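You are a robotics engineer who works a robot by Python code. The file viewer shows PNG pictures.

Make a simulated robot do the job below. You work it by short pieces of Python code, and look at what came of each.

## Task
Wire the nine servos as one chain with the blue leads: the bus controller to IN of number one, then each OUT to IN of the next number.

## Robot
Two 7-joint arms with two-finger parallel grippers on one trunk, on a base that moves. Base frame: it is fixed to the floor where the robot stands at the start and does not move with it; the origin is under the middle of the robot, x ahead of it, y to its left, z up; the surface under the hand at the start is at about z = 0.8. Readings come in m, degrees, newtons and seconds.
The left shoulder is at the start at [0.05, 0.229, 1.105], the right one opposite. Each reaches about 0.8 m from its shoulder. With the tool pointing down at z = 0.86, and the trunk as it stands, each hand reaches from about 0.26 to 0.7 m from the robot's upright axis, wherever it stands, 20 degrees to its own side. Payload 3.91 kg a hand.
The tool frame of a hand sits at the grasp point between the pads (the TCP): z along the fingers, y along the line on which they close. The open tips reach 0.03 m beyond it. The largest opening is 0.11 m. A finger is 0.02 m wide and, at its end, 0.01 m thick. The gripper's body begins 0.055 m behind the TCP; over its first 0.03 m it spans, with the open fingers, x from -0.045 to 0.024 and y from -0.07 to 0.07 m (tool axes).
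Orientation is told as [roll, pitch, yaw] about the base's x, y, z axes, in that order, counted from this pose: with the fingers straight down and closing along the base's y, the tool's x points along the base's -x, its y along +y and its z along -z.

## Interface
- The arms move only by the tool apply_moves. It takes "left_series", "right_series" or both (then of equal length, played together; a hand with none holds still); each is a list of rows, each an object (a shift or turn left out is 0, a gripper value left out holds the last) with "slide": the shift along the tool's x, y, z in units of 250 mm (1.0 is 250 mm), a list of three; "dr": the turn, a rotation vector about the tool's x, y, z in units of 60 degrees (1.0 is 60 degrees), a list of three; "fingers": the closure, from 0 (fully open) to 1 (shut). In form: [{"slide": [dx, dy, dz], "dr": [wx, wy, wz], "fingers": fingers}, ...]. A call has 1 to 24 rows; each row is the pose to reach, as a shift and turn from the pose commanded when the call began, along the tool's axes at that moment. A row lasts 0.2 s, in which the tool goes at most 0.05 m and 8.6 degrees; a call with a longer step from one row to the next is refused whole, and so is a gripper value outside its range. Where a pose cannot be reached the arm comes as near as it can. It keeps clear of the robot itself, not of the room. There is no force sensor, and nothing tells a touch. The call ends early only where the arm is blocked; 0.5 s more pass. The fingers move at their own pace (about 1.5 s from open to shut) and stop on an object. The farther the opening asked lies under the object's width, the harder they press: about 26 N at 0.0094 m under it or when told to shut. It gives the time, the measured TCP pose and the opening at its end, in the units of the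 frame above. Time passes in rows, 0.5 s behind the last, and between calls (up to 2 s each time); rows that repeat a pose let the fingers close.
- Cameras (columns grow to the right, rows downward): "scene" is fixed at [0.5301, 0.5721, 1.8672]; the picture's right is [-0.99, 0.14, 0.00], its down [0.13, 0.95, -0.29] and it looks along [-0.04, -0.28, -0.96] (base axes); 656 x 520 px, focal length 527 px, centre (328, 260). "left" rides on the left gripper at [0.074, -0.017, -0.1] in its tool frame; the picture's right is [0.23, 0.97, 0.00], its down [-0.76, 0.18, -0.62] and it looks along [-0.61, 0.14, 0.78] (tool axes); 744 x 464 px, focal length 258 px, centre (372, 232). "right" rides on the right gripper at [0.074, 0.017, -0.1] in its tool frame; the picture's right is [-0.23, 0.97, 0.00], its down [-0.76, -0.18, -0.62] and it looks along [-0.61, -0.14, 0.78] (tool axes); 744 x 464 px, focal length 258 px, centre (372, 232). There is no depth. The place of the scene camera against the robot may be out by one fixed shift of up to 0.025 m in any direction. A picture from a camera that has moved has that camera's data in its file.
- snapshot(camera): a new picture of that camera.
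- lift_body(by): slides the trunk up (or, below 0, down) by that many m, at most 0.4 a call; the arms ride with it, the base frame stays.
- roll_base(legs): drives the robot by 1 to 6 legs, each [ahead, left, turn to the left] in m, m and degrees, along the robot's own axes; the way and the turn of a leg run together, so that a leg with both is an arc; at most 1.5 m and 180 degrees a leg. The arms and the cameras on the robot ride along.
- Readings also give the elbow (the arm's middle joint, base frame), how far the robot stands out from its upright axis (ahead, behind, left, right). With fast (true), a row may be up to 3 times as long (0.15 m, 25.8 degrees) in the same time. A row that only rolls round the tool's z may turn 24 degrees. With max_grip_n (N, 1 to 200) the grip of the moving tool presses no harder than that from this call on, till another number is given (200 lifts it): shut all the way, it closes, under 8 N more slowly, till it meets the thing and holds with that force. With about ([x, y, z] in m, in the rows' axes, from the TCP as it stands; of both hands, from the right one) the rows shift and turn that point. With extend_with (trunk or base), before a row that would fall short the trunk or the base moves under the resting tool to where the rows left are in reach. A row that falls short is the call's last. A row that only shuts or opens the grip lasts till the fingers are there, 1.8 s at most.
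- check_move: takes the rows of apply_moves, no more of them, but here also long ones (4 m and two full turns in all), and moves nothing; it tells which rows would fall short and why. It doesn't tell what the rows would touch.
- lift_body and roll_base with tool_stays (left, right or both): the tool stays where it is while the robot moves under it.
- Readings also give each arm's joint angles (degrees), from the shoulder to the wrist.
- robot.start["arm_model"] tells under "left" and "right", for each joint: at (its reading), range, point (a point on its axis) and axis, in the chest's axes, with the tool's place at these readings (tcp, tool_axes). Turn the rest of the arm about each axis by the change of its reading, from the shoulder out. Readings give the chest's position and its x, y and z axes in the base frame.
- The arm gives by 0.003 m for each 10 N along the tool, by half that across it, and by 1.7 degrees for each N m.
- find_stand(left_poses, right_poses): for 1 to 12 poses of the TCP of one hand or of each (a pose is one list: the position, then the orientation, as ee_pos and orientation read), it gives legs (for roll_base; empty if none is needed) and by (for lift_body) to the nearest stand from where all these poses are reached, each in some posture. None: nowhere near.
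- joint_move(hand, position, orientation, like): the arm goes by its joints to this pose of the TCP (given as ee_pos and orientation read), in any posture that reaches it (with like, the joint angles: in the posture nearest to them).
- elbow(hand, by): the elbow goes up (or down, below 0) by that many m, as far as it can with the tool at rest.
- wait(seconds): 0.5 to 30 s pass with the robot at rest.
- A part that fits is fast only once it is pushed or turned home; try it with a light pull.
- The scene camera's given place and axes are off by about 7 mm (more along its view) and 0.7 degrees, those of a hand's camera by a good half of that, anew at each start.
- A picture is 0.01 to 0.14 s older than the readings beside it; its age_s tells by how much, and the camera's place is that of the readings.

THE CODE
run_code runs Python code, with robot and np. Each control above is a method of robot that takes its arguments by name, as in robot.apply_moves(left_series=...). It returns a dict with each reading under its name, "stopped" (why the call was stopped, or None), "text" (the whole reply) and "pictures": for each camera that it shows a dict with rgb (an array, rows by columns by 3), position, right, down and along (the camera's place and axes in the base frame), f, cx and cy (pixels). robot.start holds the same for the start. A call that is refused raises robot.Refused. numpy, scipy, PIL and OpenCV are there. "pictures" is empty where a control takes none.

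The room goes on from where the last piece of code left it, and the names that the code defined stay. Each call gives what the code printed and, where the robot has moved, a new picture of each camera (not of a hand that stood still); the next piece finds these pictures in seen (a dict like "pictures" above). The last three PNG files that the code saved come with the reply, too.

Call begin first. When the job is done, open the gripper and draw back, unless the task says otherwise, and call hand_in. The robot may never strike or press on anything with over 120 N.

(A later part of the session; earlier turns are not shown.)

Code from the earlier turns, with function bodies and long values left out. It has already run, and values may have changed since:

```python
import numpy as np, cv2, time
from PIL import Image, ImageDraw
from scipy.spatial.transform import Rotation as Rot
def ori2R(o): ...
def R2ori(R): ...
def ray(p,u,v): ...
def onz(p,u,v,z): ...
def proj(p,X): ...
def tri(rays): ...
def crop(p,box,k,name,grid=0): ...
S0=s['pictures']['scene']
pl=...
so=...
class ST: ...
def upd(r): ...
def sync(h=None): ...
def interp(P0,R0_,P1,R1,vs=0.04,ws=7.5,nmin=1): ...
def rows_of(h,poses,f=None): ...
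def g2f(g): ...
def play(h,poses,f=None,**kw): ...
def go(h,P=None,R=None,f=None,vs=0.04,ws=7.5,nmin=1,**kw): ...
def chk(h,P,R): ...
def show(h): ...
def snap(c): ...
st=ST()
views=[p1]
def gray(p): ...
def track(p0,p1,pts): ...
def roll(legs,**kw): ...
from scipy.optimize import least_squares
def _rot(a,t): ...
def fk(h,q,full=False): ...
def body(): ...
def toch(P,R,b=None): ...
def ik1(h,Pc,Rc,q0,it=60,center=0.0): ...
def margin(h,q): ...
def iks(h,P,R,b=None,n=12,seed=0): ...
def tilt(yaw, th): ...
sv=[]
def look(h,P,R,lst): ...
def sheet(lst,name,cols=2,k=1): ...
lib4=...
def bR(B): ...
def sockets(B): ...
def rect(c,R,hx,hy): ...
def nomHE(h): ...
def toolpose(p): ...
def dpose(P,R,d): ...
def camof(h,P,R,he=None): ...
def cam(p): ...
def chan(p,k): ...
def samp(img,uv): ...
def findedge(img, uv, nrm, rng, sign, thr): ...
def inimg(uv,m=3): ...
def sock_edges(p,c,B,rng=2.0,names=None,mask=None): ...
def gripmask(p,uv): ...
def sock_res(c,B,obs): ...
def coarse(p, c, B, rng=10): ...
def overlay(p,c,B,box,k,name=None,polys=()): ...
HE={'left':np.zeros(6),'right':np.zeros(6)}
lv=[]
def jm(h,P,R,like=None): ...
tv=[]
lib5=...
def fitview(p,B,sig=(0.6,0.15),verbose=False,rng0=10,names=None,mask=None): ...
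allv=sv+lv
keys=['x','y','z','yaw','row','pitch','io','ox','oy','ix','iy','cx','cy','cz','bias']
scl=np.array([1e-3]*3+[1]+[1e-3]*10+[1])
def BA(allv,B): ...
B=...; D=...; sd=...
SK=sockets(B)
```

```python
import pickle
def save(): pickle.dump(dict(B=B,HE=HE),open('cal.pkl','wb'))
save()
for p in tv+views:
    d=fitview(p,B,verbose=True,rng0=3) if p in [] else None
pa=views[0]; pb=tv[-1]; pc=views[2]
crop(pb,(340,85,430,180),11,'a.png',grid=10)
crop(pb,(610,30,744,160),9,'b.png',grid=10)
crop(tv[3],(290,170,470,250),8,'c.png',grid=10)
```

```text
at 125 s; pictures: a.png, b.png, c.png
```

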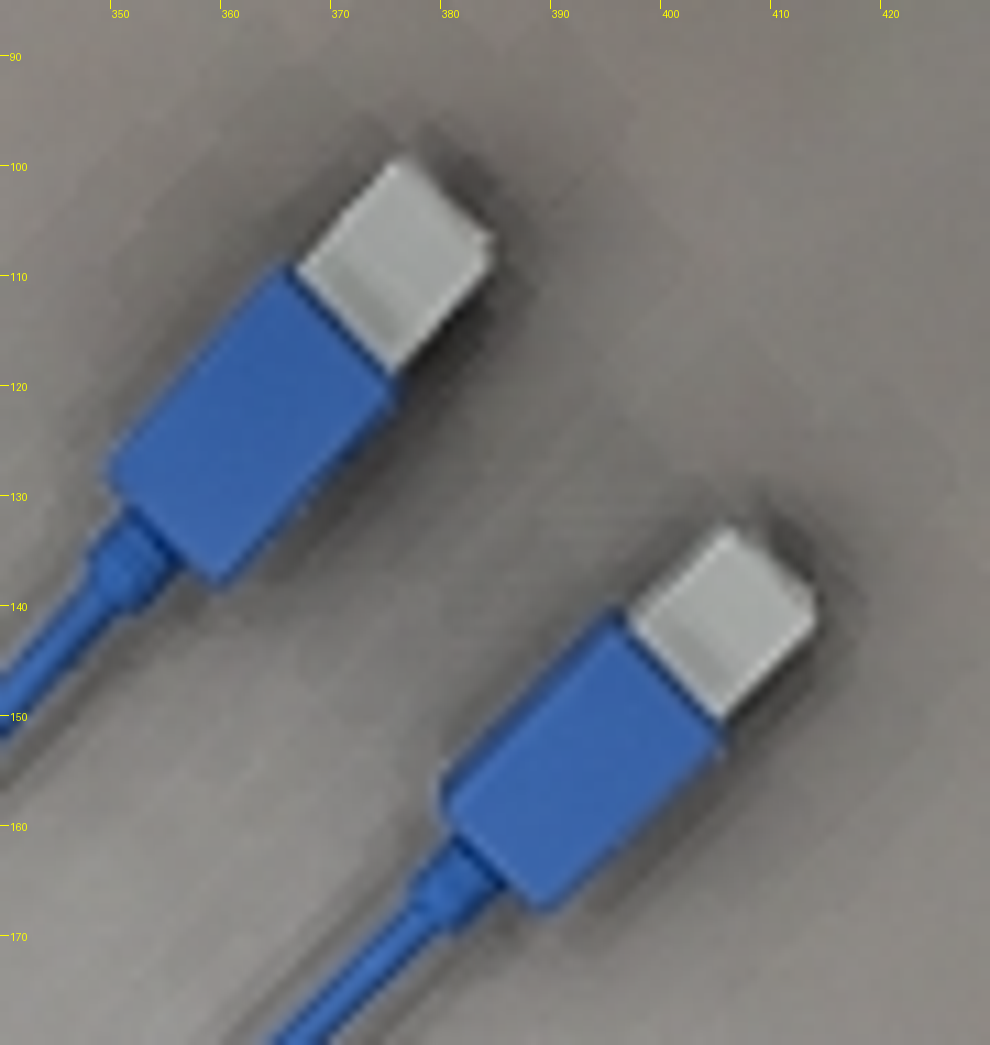

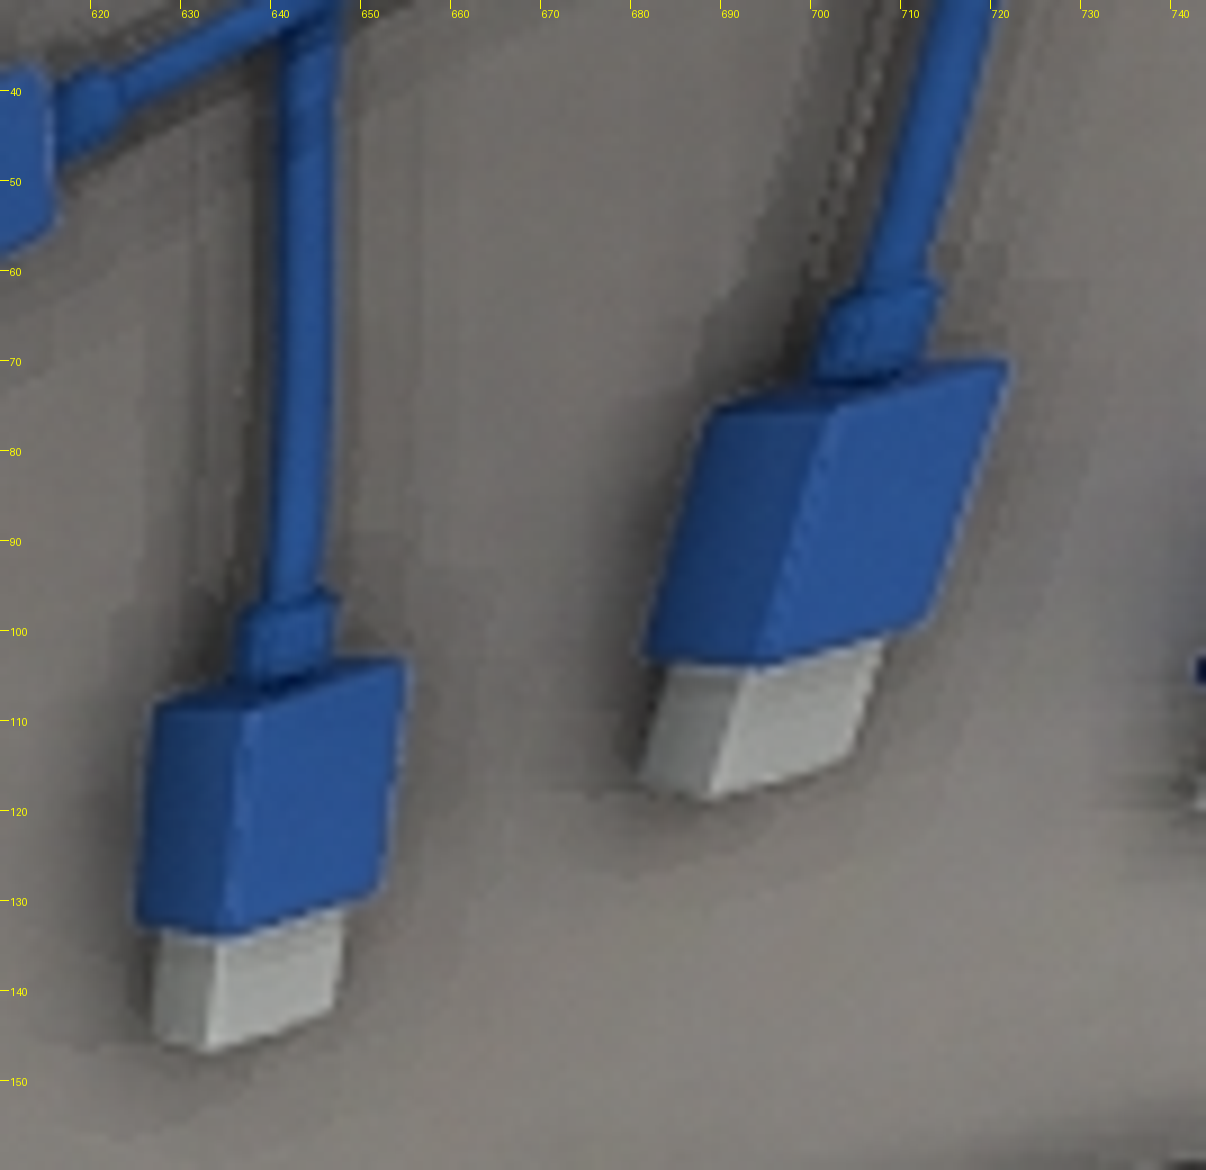

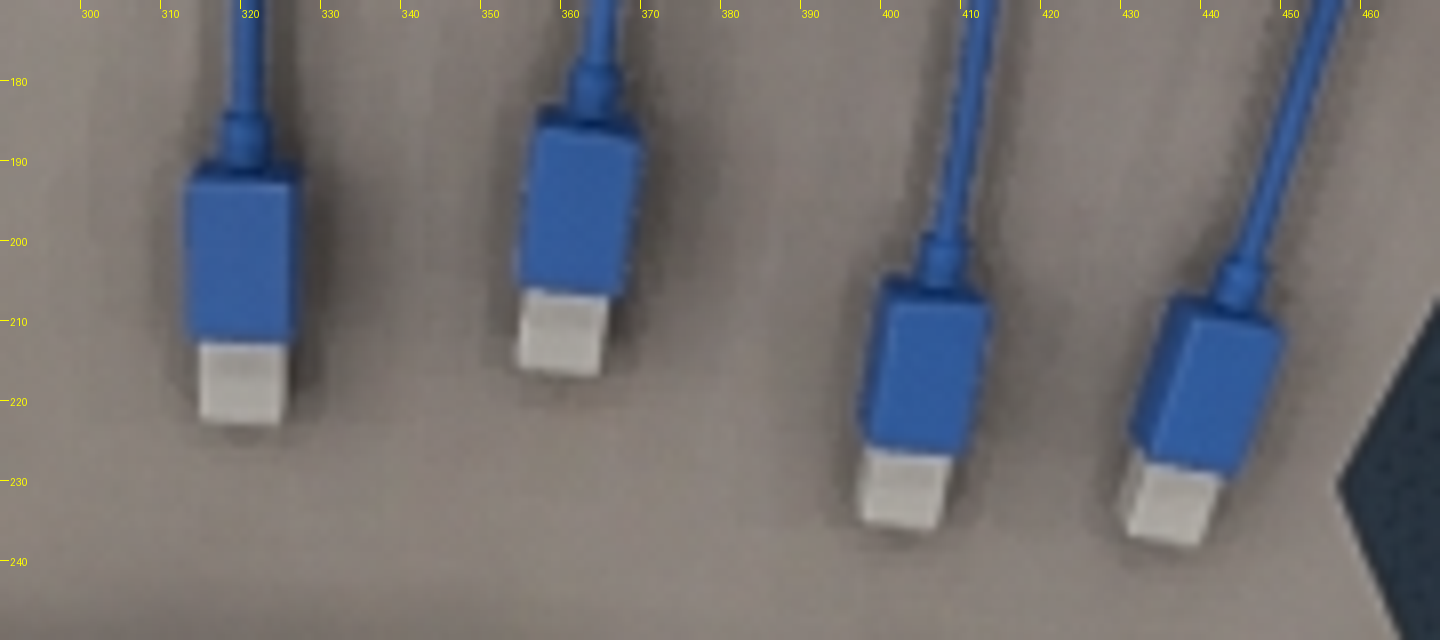

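```python
lib6=r'''
CORN=np.array([[x,y,z] for x in(-1,1) for y in(-1,1) for z in(-1,1)],float)
EDG=[(i,j) for i in range(8) for j in range(i+1,8) if np.abs(CORN[i]-CORN[j]).sum()==2]
def pboxes(D,shrink=True):
    r=D['r'] if shrink else 0; rt=D['rt'] if shrink else 0
    return [(np.array([-D['L']/2,0,0]),np.array([D['L']/2,D['W']/2,D['T']/2])-r),
            (np.array([D['l']/2-0.001,0,0]),np.array([D['l']/2+0.001,D['w']/2,D['t']/2])-rt),
            (np.array([-D['L']-0.015,0,0]),np.array([0.015,0.0035,0.0035]))]
def rayhit(o,X,c,hs):
    d=X-o
    with np.errstate(divide='ignore',invalid='ignore'):
        t1=(c-hs-o)/d; t2=(c+hs-o)/d
    tn=np.minimum(t1,t2).max(1); tf=np.maximum(t1,t2).min(1)
    return (tn<tf)&(tf>0),tn
def fingerboxes(gap):
    g=gap/2; out=[(np.array([-0.0105,0,-0.07]),np.array([0.0355,0.072,0.016]))]
    for s in(-1,1):
        out+=[(np.array([0,s*(g+0.005),0.015]),np.array([0.0105,0.0055,0.0155])),(np.array([0,s*(g+0.009),-0.023]),np.array([0.011,0.0095,0.033]))]
    return out
def plug_edges(p,c,X,R,D,rng=2.0,tools=()):
    o=R.T@(c['position']-X); obs=[]; bx=pboxes(D); full=pboxes(D,False)
    for b in(0,1):
        ctr,hs=bx[b]; V=ctr+CORN*hs; qc=proj(c,X+R@ctr)
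        for (i,j) in EDG:
            ax=[k for k in range(3) if CORN[i][k]==CORN[j][k]]
            vis=[(o[k]-V[i][k])*CORN[i][k]>0 for k in ax]
            if vis[0]==vis[1]: continue
            if b==1 and 0 in ax and CORN[i][0]<0: continue
            q=proj(c,X+V[[i,j]]@R.T); L=np.linalg.norm(q[1]-q[0])
            if L<3 or ((X+V[[i,j]]@R.T-c['position'])@c['along']).min()<0.03: continue
            m=int(np.clip(L/2.5,2,10)); t=np.linspace(0.18 if (b==0 or 0 in ax) else 0.3,0.82,m); Pl=V[i]+t[:,None]*(V[j]-V[i]); Pw=X+Pl@R.T
            nr=np.array([(q[1]-q[0])[1],-(q[1]-q[0])[0]])/L
            if nr@(q.mean(0)-qc)<0: nr=-nr
            dep=(Pw-c['position'])@c['along']; uv=proj(c,Pw)+nr*((D['r'] if b==0 else D['rt'])*c['f']/dep)[:,None]
            ok=inimg(uv,4) if c['cx']==372. or 'hand' in p else np.ones(m,bool)
            def rays(uv):
                d=c['along']+np.outer((uv[:,0]-c['cx'])/c['f'],c['right'])+np.outer((uv[:,1]-c['cy'])/c['f'],c['down']); return c['position']+d*dep[:,None]
            for sft in(-1.5,1.5):
                Y=rays(uv+sft*nr); Yl=(Y-X)@R
                hit,tn=rayhit(o,Yl,*full[2]); ok&=~hit if b==0 else ~(hit&(tn<1))
                if b==0:
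                    hit,tn=rayhit(o,Yl,np.array([D['l']/2,0,0]),np.array([D['l']/2,D['w']/2,D['t']/2])); ok&=~(hit&(o[0]>0))
                elif o[0]<0:
                    hit,tn=rayhit(o,Yl,*full[0]); ok&=~hit
                for (Pt,Rt,gap) in tools:
                    ot=Rt.T@(c['position']-Pt); Yt=(Y-Pt)@Rt
                    for fb in fingerboxes(gap):
                        hit,tn=rayhit(ot,Yt,*fb); ok&=~(hit&(tn<0.985))
            if b==0:
                img=chan(p,'b'); off,k2,stg=findedge(img,uv,np.tile(nr,(m,1)),rng,-1,9); w=uv+off[:,None]*nr
                k2&=samp(img,w-1.5*nr)>35
            else:
                img=chan(p,'r'); off,k2,stg=findedge(img,uv,np.tile(nr,(m,1)),rng,-1,7); w=uv+off[:,None]*nr
                k2&=np.abs(samp(chan(p,'b'),w-1.5*nr))<30
            for k in np.where(ok&k2)[0]: obs.append((b,i,j,w[k],nr))
    return obs
def plug_res(c,X,R,D,obs):
    if not obs: return np.zeros(0)
    bx=pboxes(D); V=np.array([X+(ct+CORN*hs)@R.T for ct,hs in bx[:2]])
    b=np.array([o[0] for o in obs]); i=[o[1] for o in obs]; j=[o[2] for o in obs]; w=np.array([o[3] for o in obs]); nr=np.array([o[4] for o in obs])
    A=V[b,i];Bq=V[b,j]; a=proj(c,A); d=proj(c,Bq)-a
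    n=np.stack([d[:,1],-d[:,0]],1); n/=np.linalg.norm(n,axis=1)[:,None]; n*=np.sign((n*nr).sum(1))[:,None]
    dep=((A+Bq)/2-c['position'])@c['along']
    return ((w-a)*n).sum(1)-np.where(b==0,D['r'],D['rt'])*c['f']/dep
def plug_polys(X,R,D):
    out=[]
    for (ct,hs),col in zip([pboxes(D,False)[0],(np.array([D['l']/2,0,0]),np.array([D['l']/2,D['w']/2,D['t']/2]))],['yellow','magenta']):
        V=X+(ct+CORN*hs)@R.T; out+=[(V[[i,j]],col) for i,j in EDG]
    return out
def Rz(a): return Rot.from_euler('z',a,degrees=True).as_matrix()
def rob(r,s=0.3): return np.arcsinh(r/s)*s
def ortho(p,c,x0,x1,y0,y1,z,res=0.0005):
    xs=np.arange(x1,x0,-res); ys=np.arange(y1,y0,-res); G=np.stack(np.broadcast_arrays(xs[:,None],ys[None,:],z),-1)
    q=proj(c,G).astype(np.float32)-0.5; bad=((G-c['position'])@c['along'])<0.02; q[bad]=-10
    return cv2.remap(p['rgb'],q[...,0],q[...,1],cv2.INTER_CUBIC)
def findplugs(p,c,z=None,maxd=0.45):
    # housings lying on the table: thick blue blobs with a pale end
    z=ZT+PD['T']/2 if z is None else z
    bl=chan(p,'b'); o=c['position']; res=0.001
    x0,x1,y0,y1=0.35,1.12,-0.45,0.70
    im=ortho(p,c,x0,x1,y0,y1,z,res).astype(np.float32); m=((im[...,2]-im[...,0])>45)&(im[...,2]>75)
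    m=cv2.morphologyEx(m.astype(np.uint8),cv2.MORPH_OPEN,cv2.getStructuringElement(cv2.MORPH_ELLIPSE,(11,11)))
    n,lab,stt,cen=cv2.connectedComponentsWithStats(m); out=[]
    for k in range(1,n):
        if not 200<stt[k,4]<1300: continue
        C=np.array([x1-cen[k][1]*res,y1-cen[k][0]*res,z])
        if np.linalg.norm(C-o)>maxd: continue
        best=(-1e9,0)
        for a in range(0,360,4):
            d=Rz(a)[:,0]; s=Rz(a)[:,1]
            f=proj(c,np.array([C+d*t+s*u for t in(0.017,0.02,0.022) for u in(-0.003,0,0.003)])); bk=proj(c,np.array([C-d*t for t in(0.015,0.018,0.022,0.026)]))
            sc=samp(chan(p,'r'),f).mean()+samp(bl,bk).mean()
            if sc>best[0]: best=(sc,a)
        out.append((C+Rz(best[1])[:,0]*PD['L']/2,best[1]))
    return out
'''
open('lib6.py','w').write(lib6); exec(lib6)
ZT=0.8; PD=dict(L=0.024,W=0.014,T=0.011,l=0.013,w=0.012,t=0.008,r=0.0007,rt=0.0003)
for p in tv: fitview(p,B,verbose=True,rng0=2)
for p in [tv[3],tv[5],views[0]]:
    print([(X.round(3).tolist(),a) for X,a in findplugs(p,cam(p))])
p=tv[5]; pls=findplugs(p,cam(p))
overlay(p,cam(p),B,(200,0,744,190),3,'a.png',polys=sum([plug_polys(X,Rz(a),PD) for X,a in pls],[]))
```

```text
Traceback (most recent call last):
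  File "code21", line 100, in <module>
    for p in tv: fitview(p,B,verbose=True,rng0=2)
                 ~~~~~~~^^^^^^^^^^^^^^^^^^^^^^^^^
ValueError: need at least one array to concatenate
at 125 s; pictures: none, as the robot has not moved
```

```python
lib4=lib4.replace("pos=np.vstack(pos);neg=np.vstack(neg); best","\n    if sum(len(a) for a in pos)<6: return (0,0,0)\n    pos=np.vstack(pos);neg=np.vstack(neg); best"); open('lib4.py','w').write(lib4); exec(lib4)
for p in tv: fitview(p,B,sig=(0.45,0.06),verbose=True,rng0=0)
for p in [tv[3],tv[5],views[0]]:
    print([(X.round(3).tolist(),a) for X,a in findplugs(p,cam(p))])
p=tv[5]; pls=findplugs(p,cam(p))
overlay(p,cam(p),B,(200,0,744,190),3,'a.png',polys=sum([plug_polys(X,Rz(a),PD) for X,a in pls],[]))
```

```text
left n 58 rms 0.16 d [-0.42 -0.23  0.03 -0.02  0.02 -0.03] shift 0 0 sd [0.25 0.3  0.35]
[([0.654, 0.199, 0.806], 8), ([0.652, 0.299, 0.806], 8), ([0.647, 0.34, 0.806], 0), ([0.638, 0.243, 0.806], 4), ([0.621, -0.031, 0.806], 124), ([0.586, -0.054, 0.806], 124), ([0.584, 0.136, 0.806], 288), ([0.543, 0.124, 0.806], 284)]
[([0.655, 0.202, 0.806], 8), ([0.638, 0.247, 0.806], 4), ([0.62, -0.025, 0.806], 120), ([0.584, -0.049, 0.806], 124), ([0.583, 0.143, 0.806], 288), ([0.562, -0.162, 0.806], 84), ([0.519, -0.158, 0.806], 88)]
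[([0.62, -0.024, 0.806], 120), ([0.585, -0.048, 0.806], 120), ([0.563, -0.161, 0.806], 84), ([0.521, -0.158, 0.806], 84)]
at 125 s; pictures: a.png
```

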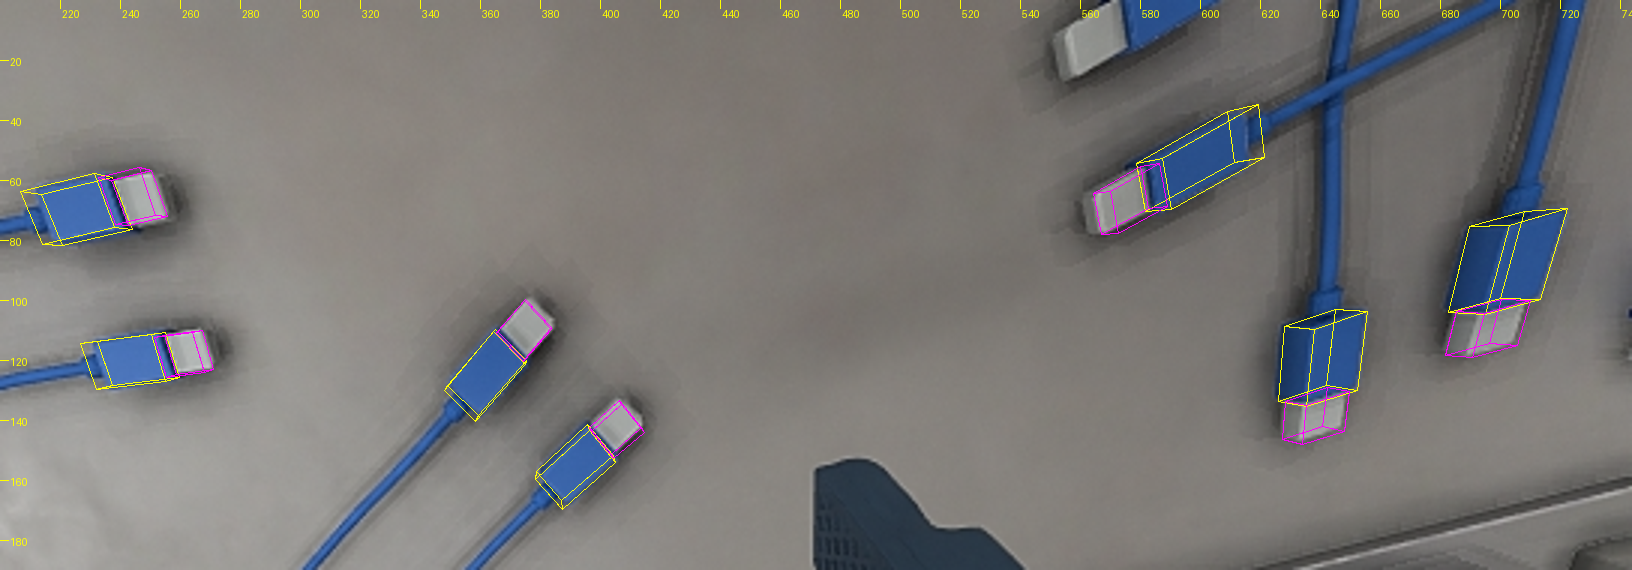

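```python
pv=tv+[views[0],views[2],views[3],lv[7],lv[8],lv[9],lv[10],lv[11]]
# cluster
cl=[]
for p in pv:
    for X,a in findplugs(p,cam(p),maxd=0.40):
        for c_ in cl:
            if np.linalg.norm(c_[0][0]-X)<0.016: c_.append((X,a)); break
        else: cl.append([(X,a)])
PL=[]
for c_ in cl:
    X=np.median([x for x,a in c_],0); a=np.degrees(np.angle(np.mean([np.exp(1j*np.radians(a)) for x,a in c_]))); PL.append([X[0],X[1],a]); print(X,round(a),len(c_))
PL=np.array(PL)
dk=['L','W','T','l','w','t']
def tl(p): return [(*(p.get('fit') or toolpose(p)),p['gap'])]
T0=[p.get('fit') or toolpose(p) for p in pv]; Dv=np.zeros((len(pv),6)); zc=0.8055
for it,rng in enumerate([3,2,1.5,1.2]):
    OB=[]
    for vi,p in enumerate(pv):
        c=camof(p['hand'],*dpose(*T0[vi],Dv[vi]))
        for k,(x,y,a) in enumerate(PL):
            X=np.array([x,y,zc])
            if np.linalg.norm(X-c['position'])>0.40 or (X-c['position'])@c['along']<0.08: continue
            o=plug_edges(p,c,X,Rz(a),PD,rng,tl(p))
            if len(o)>10: OB.append((vi,k,o))
    nP=len(PL)
    def un(x):
        D=dict(PD); D.update(zip(dk,x[:6]*1e-3)); return D,x[6]*1e-3,x[7:7+3*nP].reshape(-1,3)*[1e-3,1e-3,1],x[7+3*nP:].reshape(-1,6)
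    def f(x):
        D,z,Pl,dv=un(x); cs=[camof(p['hand'],*dpose(*T0[vi],dv[vi])) for vi,p in enumerate(pv)]
        return np.concatenate([rob(plug_res(cs[vi],np.array([Pl[k,0],Pl[k,1],z]),Rz(Pl[k,2]),D,o))/0.4 for vi,k,o in OB]+[(dv/[.45,.45,.45,.06,.06,.06]).ravel(),(Pl-PL).ravel()*0.1])
    x0=np.r_[[PD[k]*1e3 for k in dk],zc*1e3,(PL*[1e3,1e3,1]).ravel(),Dv.ravel()]
    sol=least_squares(f,x0,max_nfev=6); PD,zc,PL,Dv=un(sol.x); print({k:round(PD[k]*1e3,2) for k in dk},zc,len(OB),sol.cost)
print(PL); print([round(float(plug_res(camof(pv[vi]['hand'],*dpose(*T0[vi],Dv[vi])),np.array([PL[k,0],PL[k,1],zc]),Rz(PL[k,2]),PD,o).std()),2) for vi,k,o in OB])
p=tv[5]
overlay(p,camof('right',*dpose(*T0[5],Dv[5])),B,(540,0,744,160),7,'a.png',polys=sum([plug_polys(np.array([x,y,zc]),Rz(a),PD) for x,y,a in PL],[]))
```

```text
[0.7684 0.5023 0.8055] -138 2
[0.732  0.5347 0.8055] -142 2
[0.7102 0.6422 0.8055] 160 1
[0.6931 0.6024 0.8055] 156 2
[0.6511 0.2985 0.8055] 5 7
[0.6458 0.3399 0.8055] 1 7
[0.572  0.6372 0.8055] 88 2
[0.5289 0.637  0.8055] 90 2
[0.4685 0.579  0.8055] 96 2
[0.4254 0.5741 0.8055] 100 2
[0.6529 0.1987 0.8055] 8 9
[0.6129 0.2332 0.8055] -148 1
[0.5833 0.1361 0.8055] -74 5
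[0.5428 0.1226 0.8055] -74 4
[0.6365 0.2435 0.8055] 5 6
[ 0.6202 -0.0249  0.8055] 121 6
[ 0.5844 -0.0477  0.8055] 122 5
[ 0.5628 -0.1606  0.8055] 84 5
[ 0.521  -0.1577  0.8055] 85 5
[0.6296 0.2281 0.8055] -72 1
{'L': np.float64(23.1), 'W': np.float64(14.42), 'T': np.float64(12.26), 'l': np.float64(12.67), 'w': np.float64(11.58), 't': np.float64(8.11)} 0.8068424758425246 89 1023.5741192861846
{'L': np.float64(23.15), 'W': np.float64(14.41), 'T': np.float64(12.4), 'l': np.float64(12.72), 'w': np.float64(11.59), 't': np.float64(8.21)} 0.8067951005878938 85 707.3916931860119
{'L': np.float64(23.18), 'W': np.float64(14.43), 'T': np.float64(12.39), 'l': np.float64(12.73), 'w': np.float64(11.63), 't': np.float64(8.19)} 0.8067627990023133 83 567.2541745604428
{'L': np.float64(23.16), 'W': np.float64(14.44), 'T': np.float64(12.38), 'l': np.float64(12.76), 'w': np.float64(11.66), 't': np.float64(8.16)} 0.806757586174117 82 503.25831170835755
[[   0.7655    0.4991 -137.9197]
 [   0.7298    0.5305 -139.0867]
 [   0.7083    0.6406  161.4278]
 [   0.6921    0.6009  159.9429]
 [   0.6515    0.2977    5.5909]
 [   0.6463    0.3391    0.3222]
 [   0.5704    0.634    89.8966]
 [   0.5283    0.6338   90.4386]
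 [   0.4686    0.577    96.6502]
 [   0.4272    0.5721   96.7768]
 [   0.6533    0.1993    7.4427]
 [   0.6117    0.2341 -148.107 ]
 [   0.5832    0.1379  -74.0284]
 [   0.543     0.126   -73.551 ]
 [   0.6371    0.243     3.7315]
 [   0.6185   -0.0248  122.9766]
 [   0.5834   -0.0477  123.1308]
 [   0.5622   -0.1597   85.6877]
 [   0.5204   -0.1564   85.4805]
 [   0.6296    0.2281  -72.    ]]
[0.28, 0.18, 0.2, 0.18, 0.41, 0.31, 0.14, 0.3, 0.21, 0.16, 0.14, 0.21, 0.21, 0.21, 0.19, 0.16, 0.13, 0.23, 0.24, 0.19, 0.38, 0.39, 0.25, 0.14, 0.24, 0.19, 0.2, 0.14, 0.31, 0.42, 0.19, 0.15, 0.14, 0.18, 0.2, 0.24, 0.24, 0.37, 0.4, 0.16, 0.26, 0.31, 0.11, 0.28, 0.32, 0.24, 0.36, 0.25, 0.27, 0.22, 0.3, 0.19, 0.26, 0.44, 0.22, 0.22, 0.17, 0.2, 0.19, 0.16, 0.25, 0.57, 0.27, 0.27, 0.27, 0.37, 0.71, 0.3, 0.2, 0.15, 0.25, 0.35, 0.33, 0.66, 0.34, 0.17, 0.23, 0.54, 0.22, 0.3, 0.25, 0.51]
at 125 s; pictures: a.png
```

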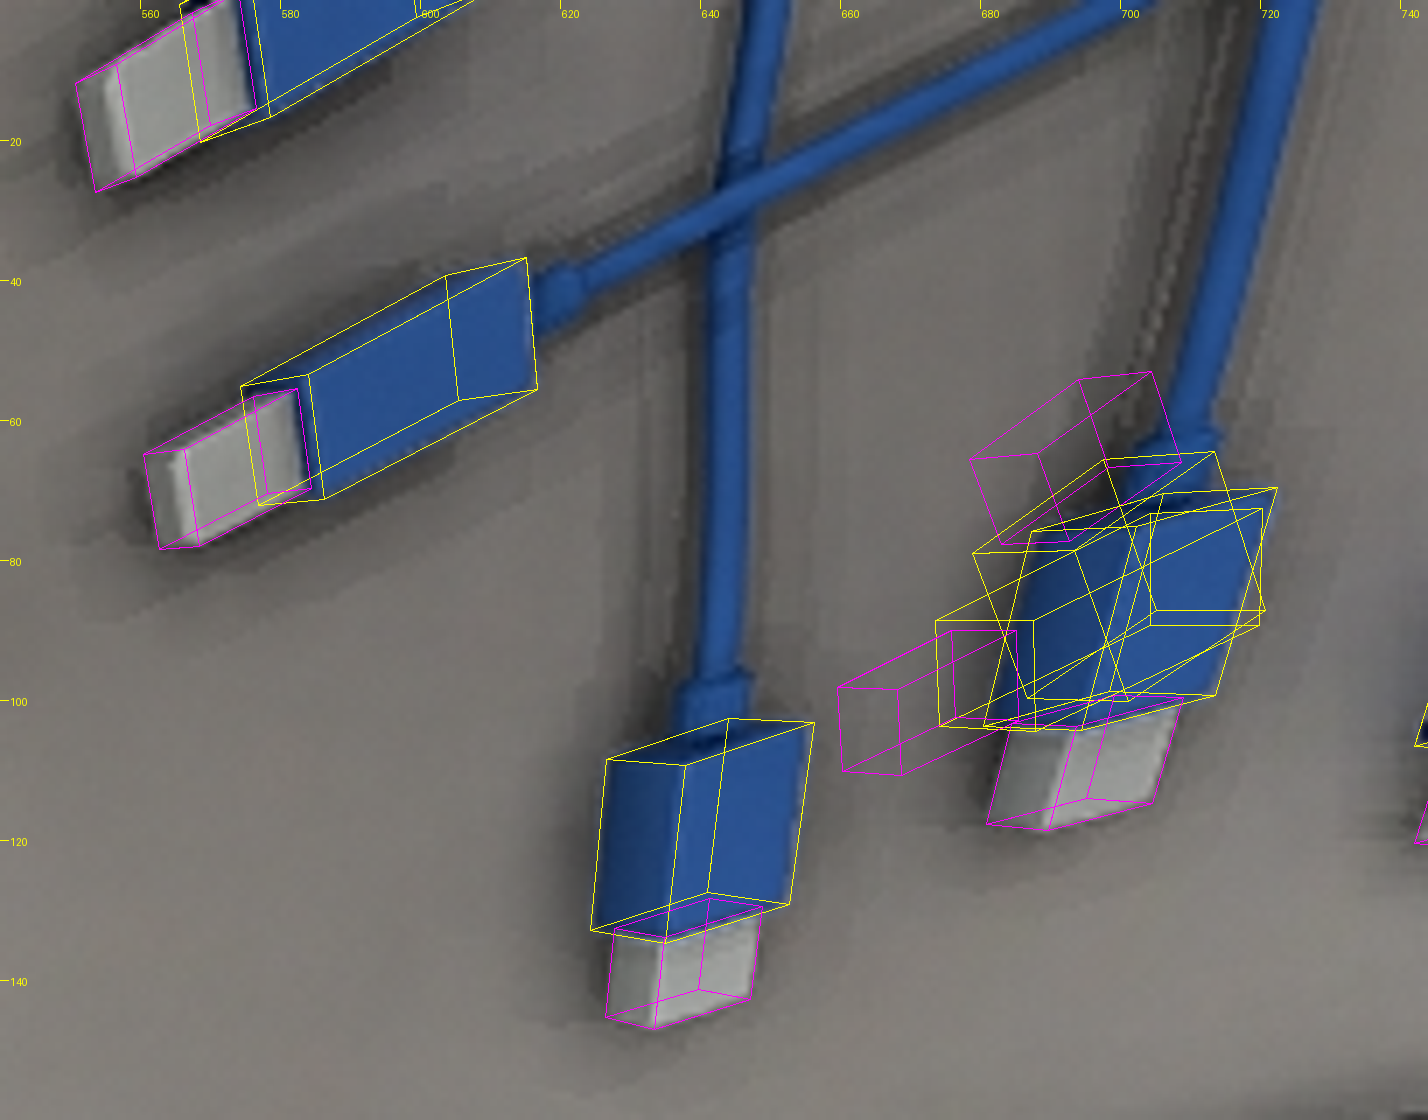

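```python
ZT=zc-PD['T']/2
PLG={'H1':PL[0],'H2':PL[1],'I2':PL[2],'I1':PL[3],'E1':PL[4],'E2':PL[5],'G1':PL[6],'G2':PL[7],'F1':PL[8],'F2':PL[9],'D1':PL[10],'C1':PL[12],'C2':PL[13],'D2':PL[14],'B1':PL[15],'B2':PL[16],'A1':PL[17],'A2':PL[18]}
XS=[SK[n] for n in so]+[np.array([*PLG[n][:2],zc+0.003])+Rz(PLG[n][2])[:,0]*(-0.005) for n in pl]
US=[(90+u/5,60+v/5) for u,v in so.values()]+[(u/2.5,v/2.5) for u,v in pl.values()]
XS=np.array(XS);US=np.array(US)
def scam(d):
    Rc=Rot.from_rotvec(np.radians(d[3:])).as_matrix()@np.array([S0['right'],S0['down'],S0['along']]).T
    return dict(position=S0['position']+d[:3]*1e-3,right=Rc[:,0],down=Rc[:,1],along=Rc[:,2],f=S0['f'],cx=328.,cy=260.)
sol=least_squares(lambda d:np.r_[((proj(scam(d),XS)-US)/np.r_[[0.3]*19,[0.7]*18][:,None]).ravel(),d/[20,20,20,.7,.7,.7]],np.zeros(6)); print(sol.x,(proj(scam(sol.x),XS)-US).std(0))
SC=scam(sol.x)
def topview(p,c,name,x0=0.36,x1=1.0,y0=-0.45,y1=0.72,z=0.803,res=0.0007,marks=()):
    im=Image.fromarray(ortho(p,c,x0,x1,y0,y1,z,res)); d=ImageDraw.Draw(im)
    for x in np.arange(np.ceil(x0*20)/20,x1,0.05): d.line([(0,(x1-x)/res),(8,(x1-x)/res)],fill='yellow'); d.text((10,(x1-x)/res-5),'%.2f'%x,fill='yellow')
    for y in np.arange(np.ceil(y0*20)/20,y1,0.05): d.line([((y1-y)/res,0),((y1-y)/res,8)],fill='yellow'); d.text(((y1-y)/res-10,10),'%.2f'%y,fill='yellow')
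    for t,X in marks: d.text(((y1-X[1])/res,(x1-X[0])/res),t,fill='red')
    im.save(name)
topview(S0,SC,'a.png',marks=[(n,v) for n,v in PLG.items()])
```

```text
[  2.7781  -6.4529 -18.6277   0.8724   0.4521   0.7819] [0.3307 0.387 ]
at 125 s; pictures: a.png
```

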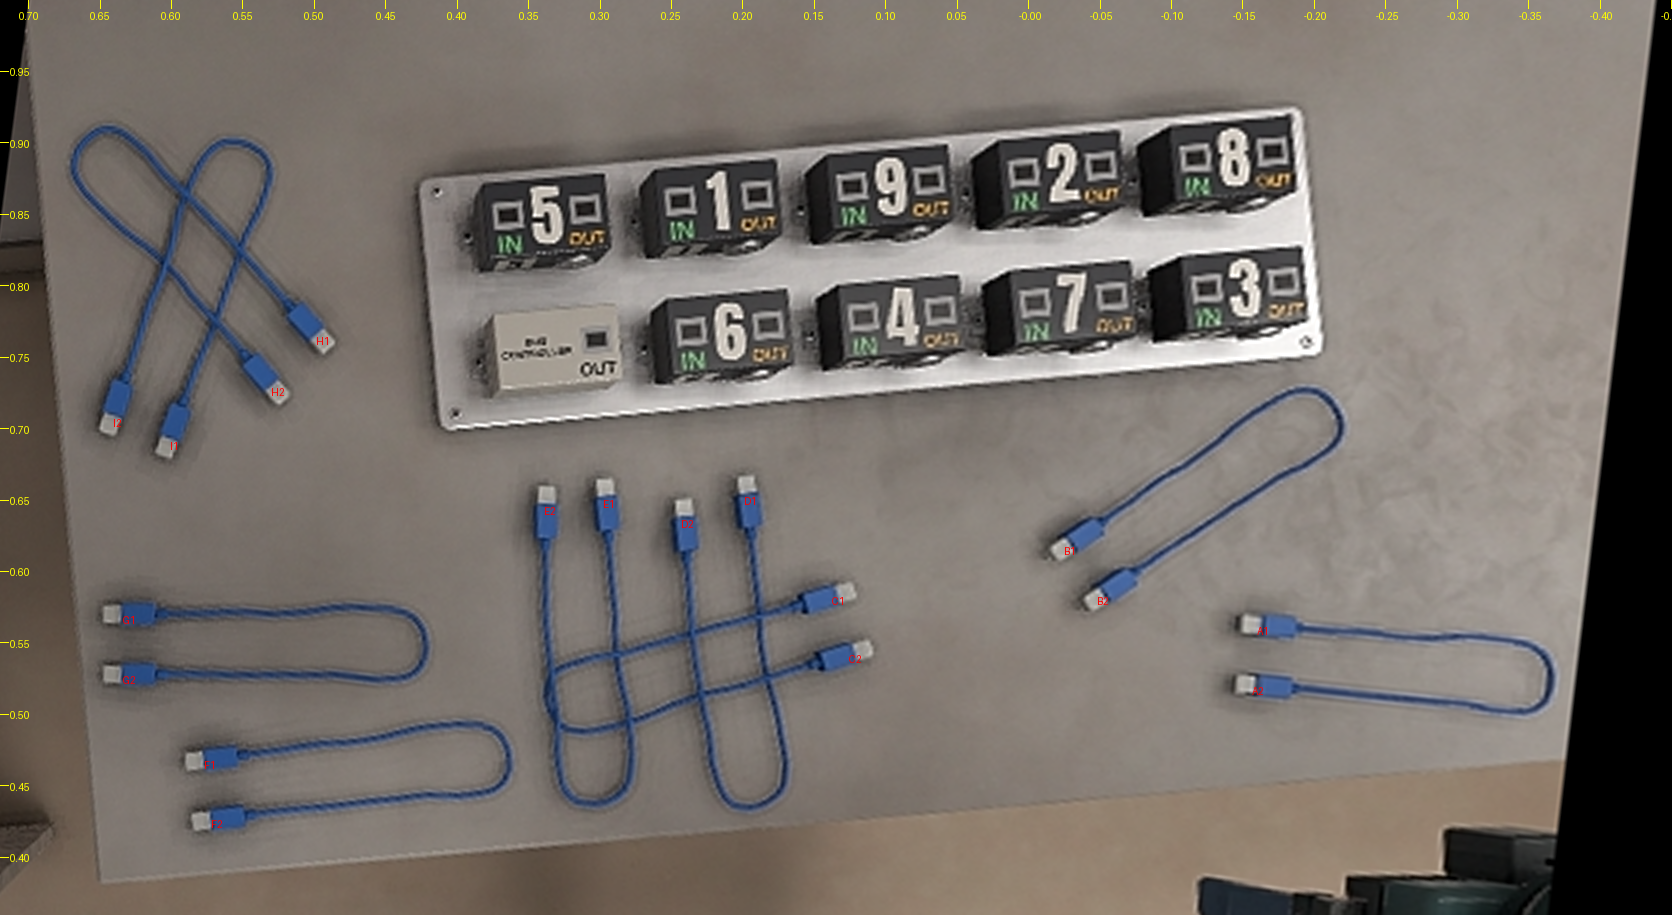

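```python
crop(tv[2],(130,10,360,150),6,'a.png')
crop(tv[1],(0,10,210,130),7,'b.png')
crop(tv[0],(340,110,530,300),6,'c.png')
```

```text
at 125 s; pictures: a.png, b.png, c.png
```

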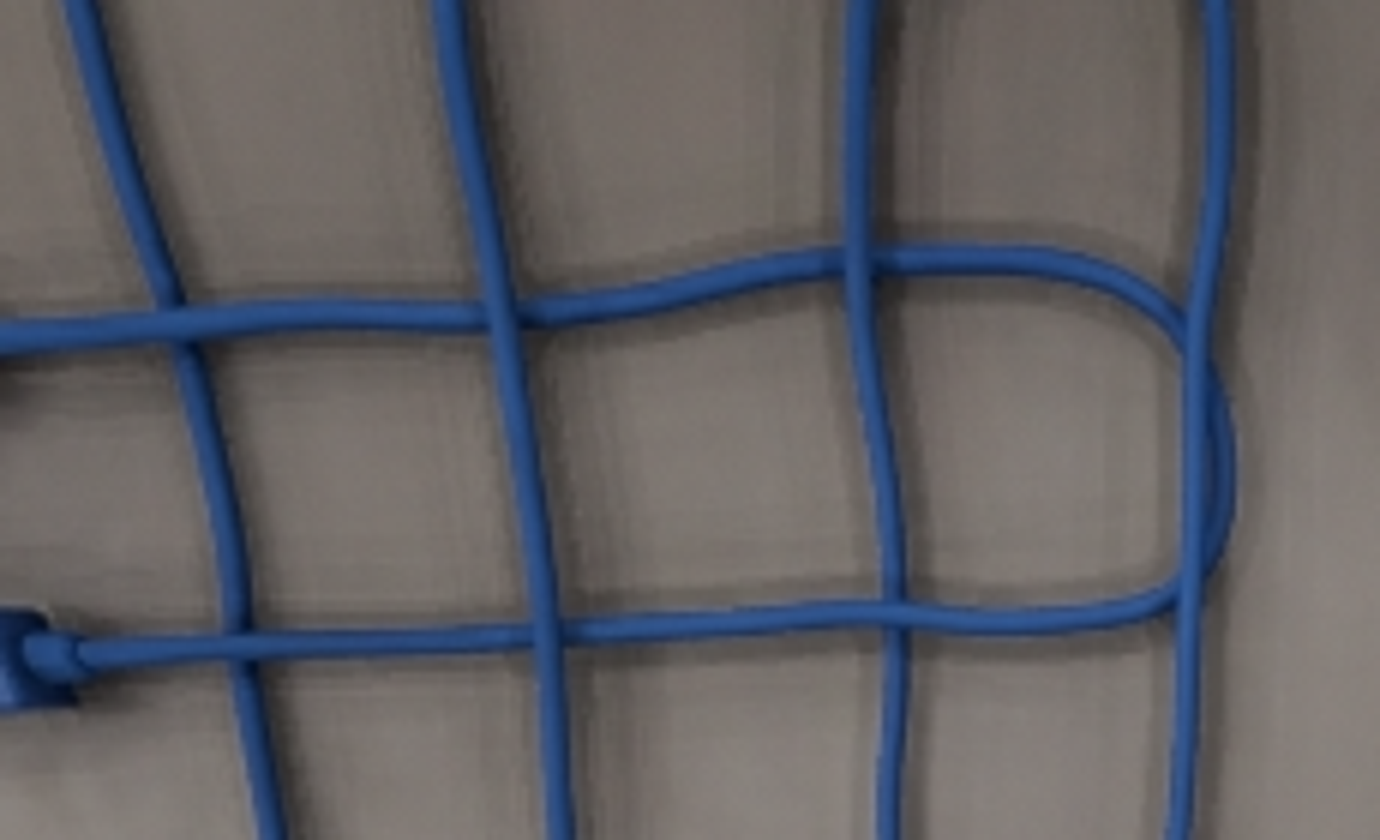

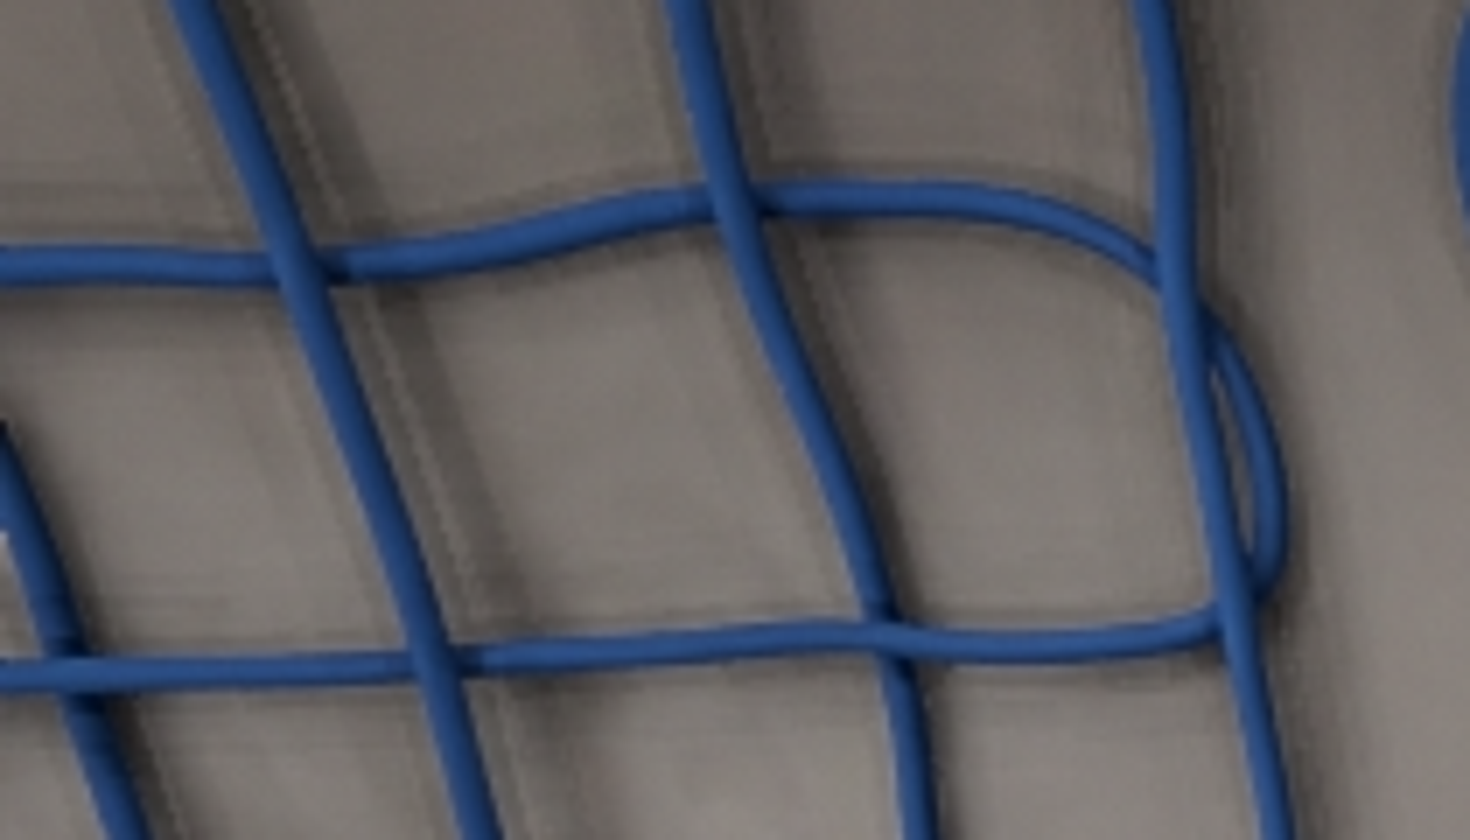

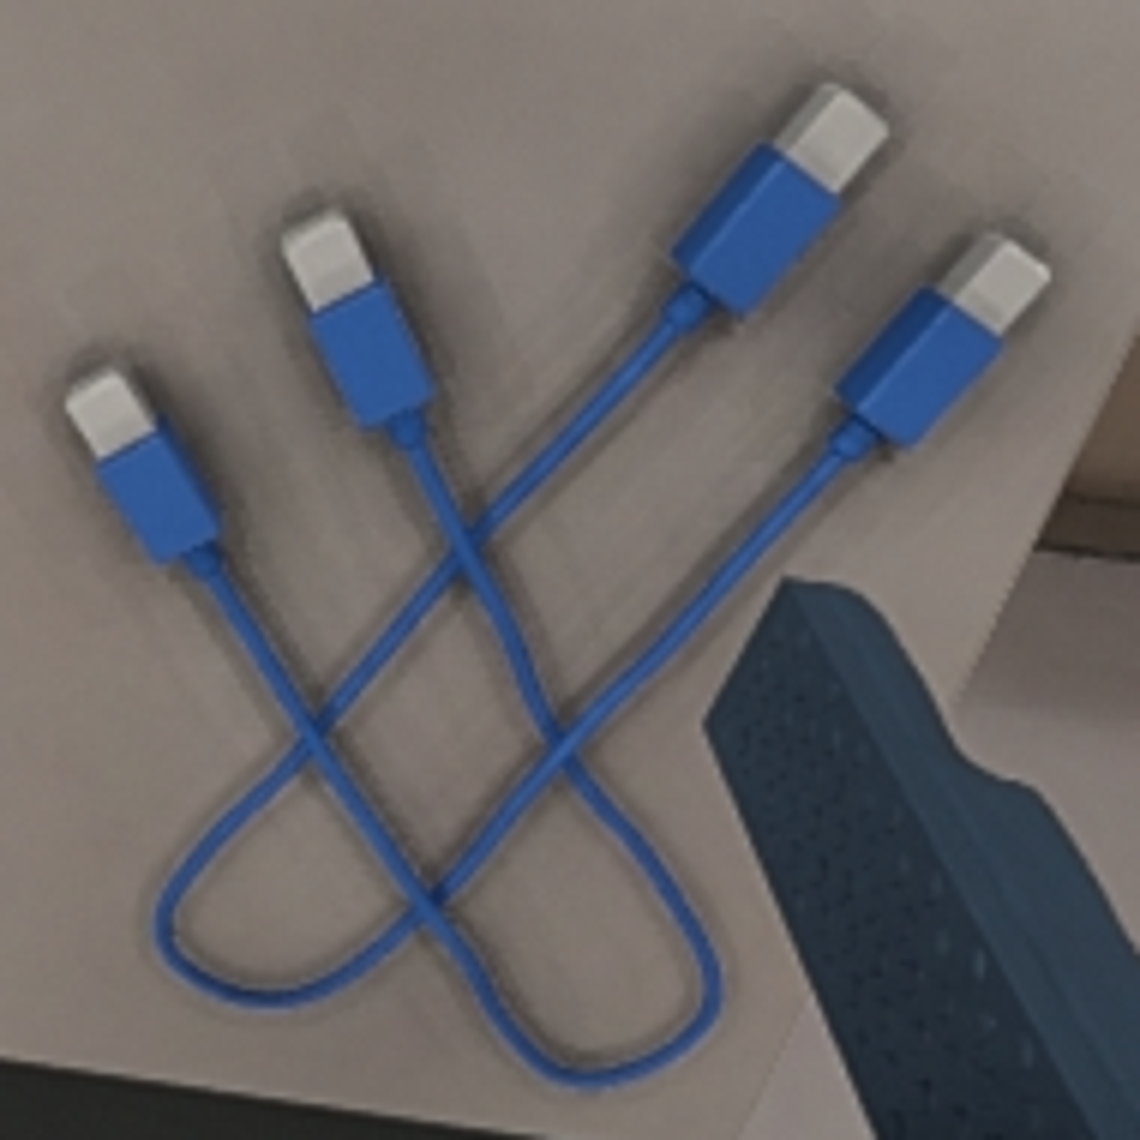

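```python
def fingerpolys(P,R,gap):
    out=[]
    for s in(-1,1):
        Q=np.array([[-0.01,s*gap/2,-0.05],[-0.01,s*gap/2,0.03],[0.01,s*gap/2,0.03],[0.01,s*gap/2,-0.05]]); out.append((P+Q@R.T,'orange'))
        Q=np.array([[0.01,s*gap/2,0.03],[0.01,s*(gap/2+0.01),0.03],[0.01,s*(gap/2+0.01),0.0]]); out+=[(P+Q[:2]@R.T,'orange'),(P+Q[1:]@R.T,'orange')]
    return out
def grip(h,gap,n=1,**kw): return play(h,[st.cmd[h]]*n,g2f(gap),**kw)
grip('right',0.03); grip('left',0.03); upd(robot.wait(seconds=0.5))
ims=[]
for h,p in [('right',tv[5]),('left',tv[3]),('right',snap('right')),('left',snap('left'))]:
    P,R=toolpose(p); c=camof(h,P,R); ims.append(np.array(overlay(p,c,dict(B,z=-5),(220,130,540,290),2.6,None,polys=fingerpolys(P,R,p['gap'])))); print(p['gap'])
sheet(ims,'a.png',cols=2)
```

```text
0.1099
0.11
0.0298
0.0296
at 129 s; pictures: scene, right, left, a.png
```

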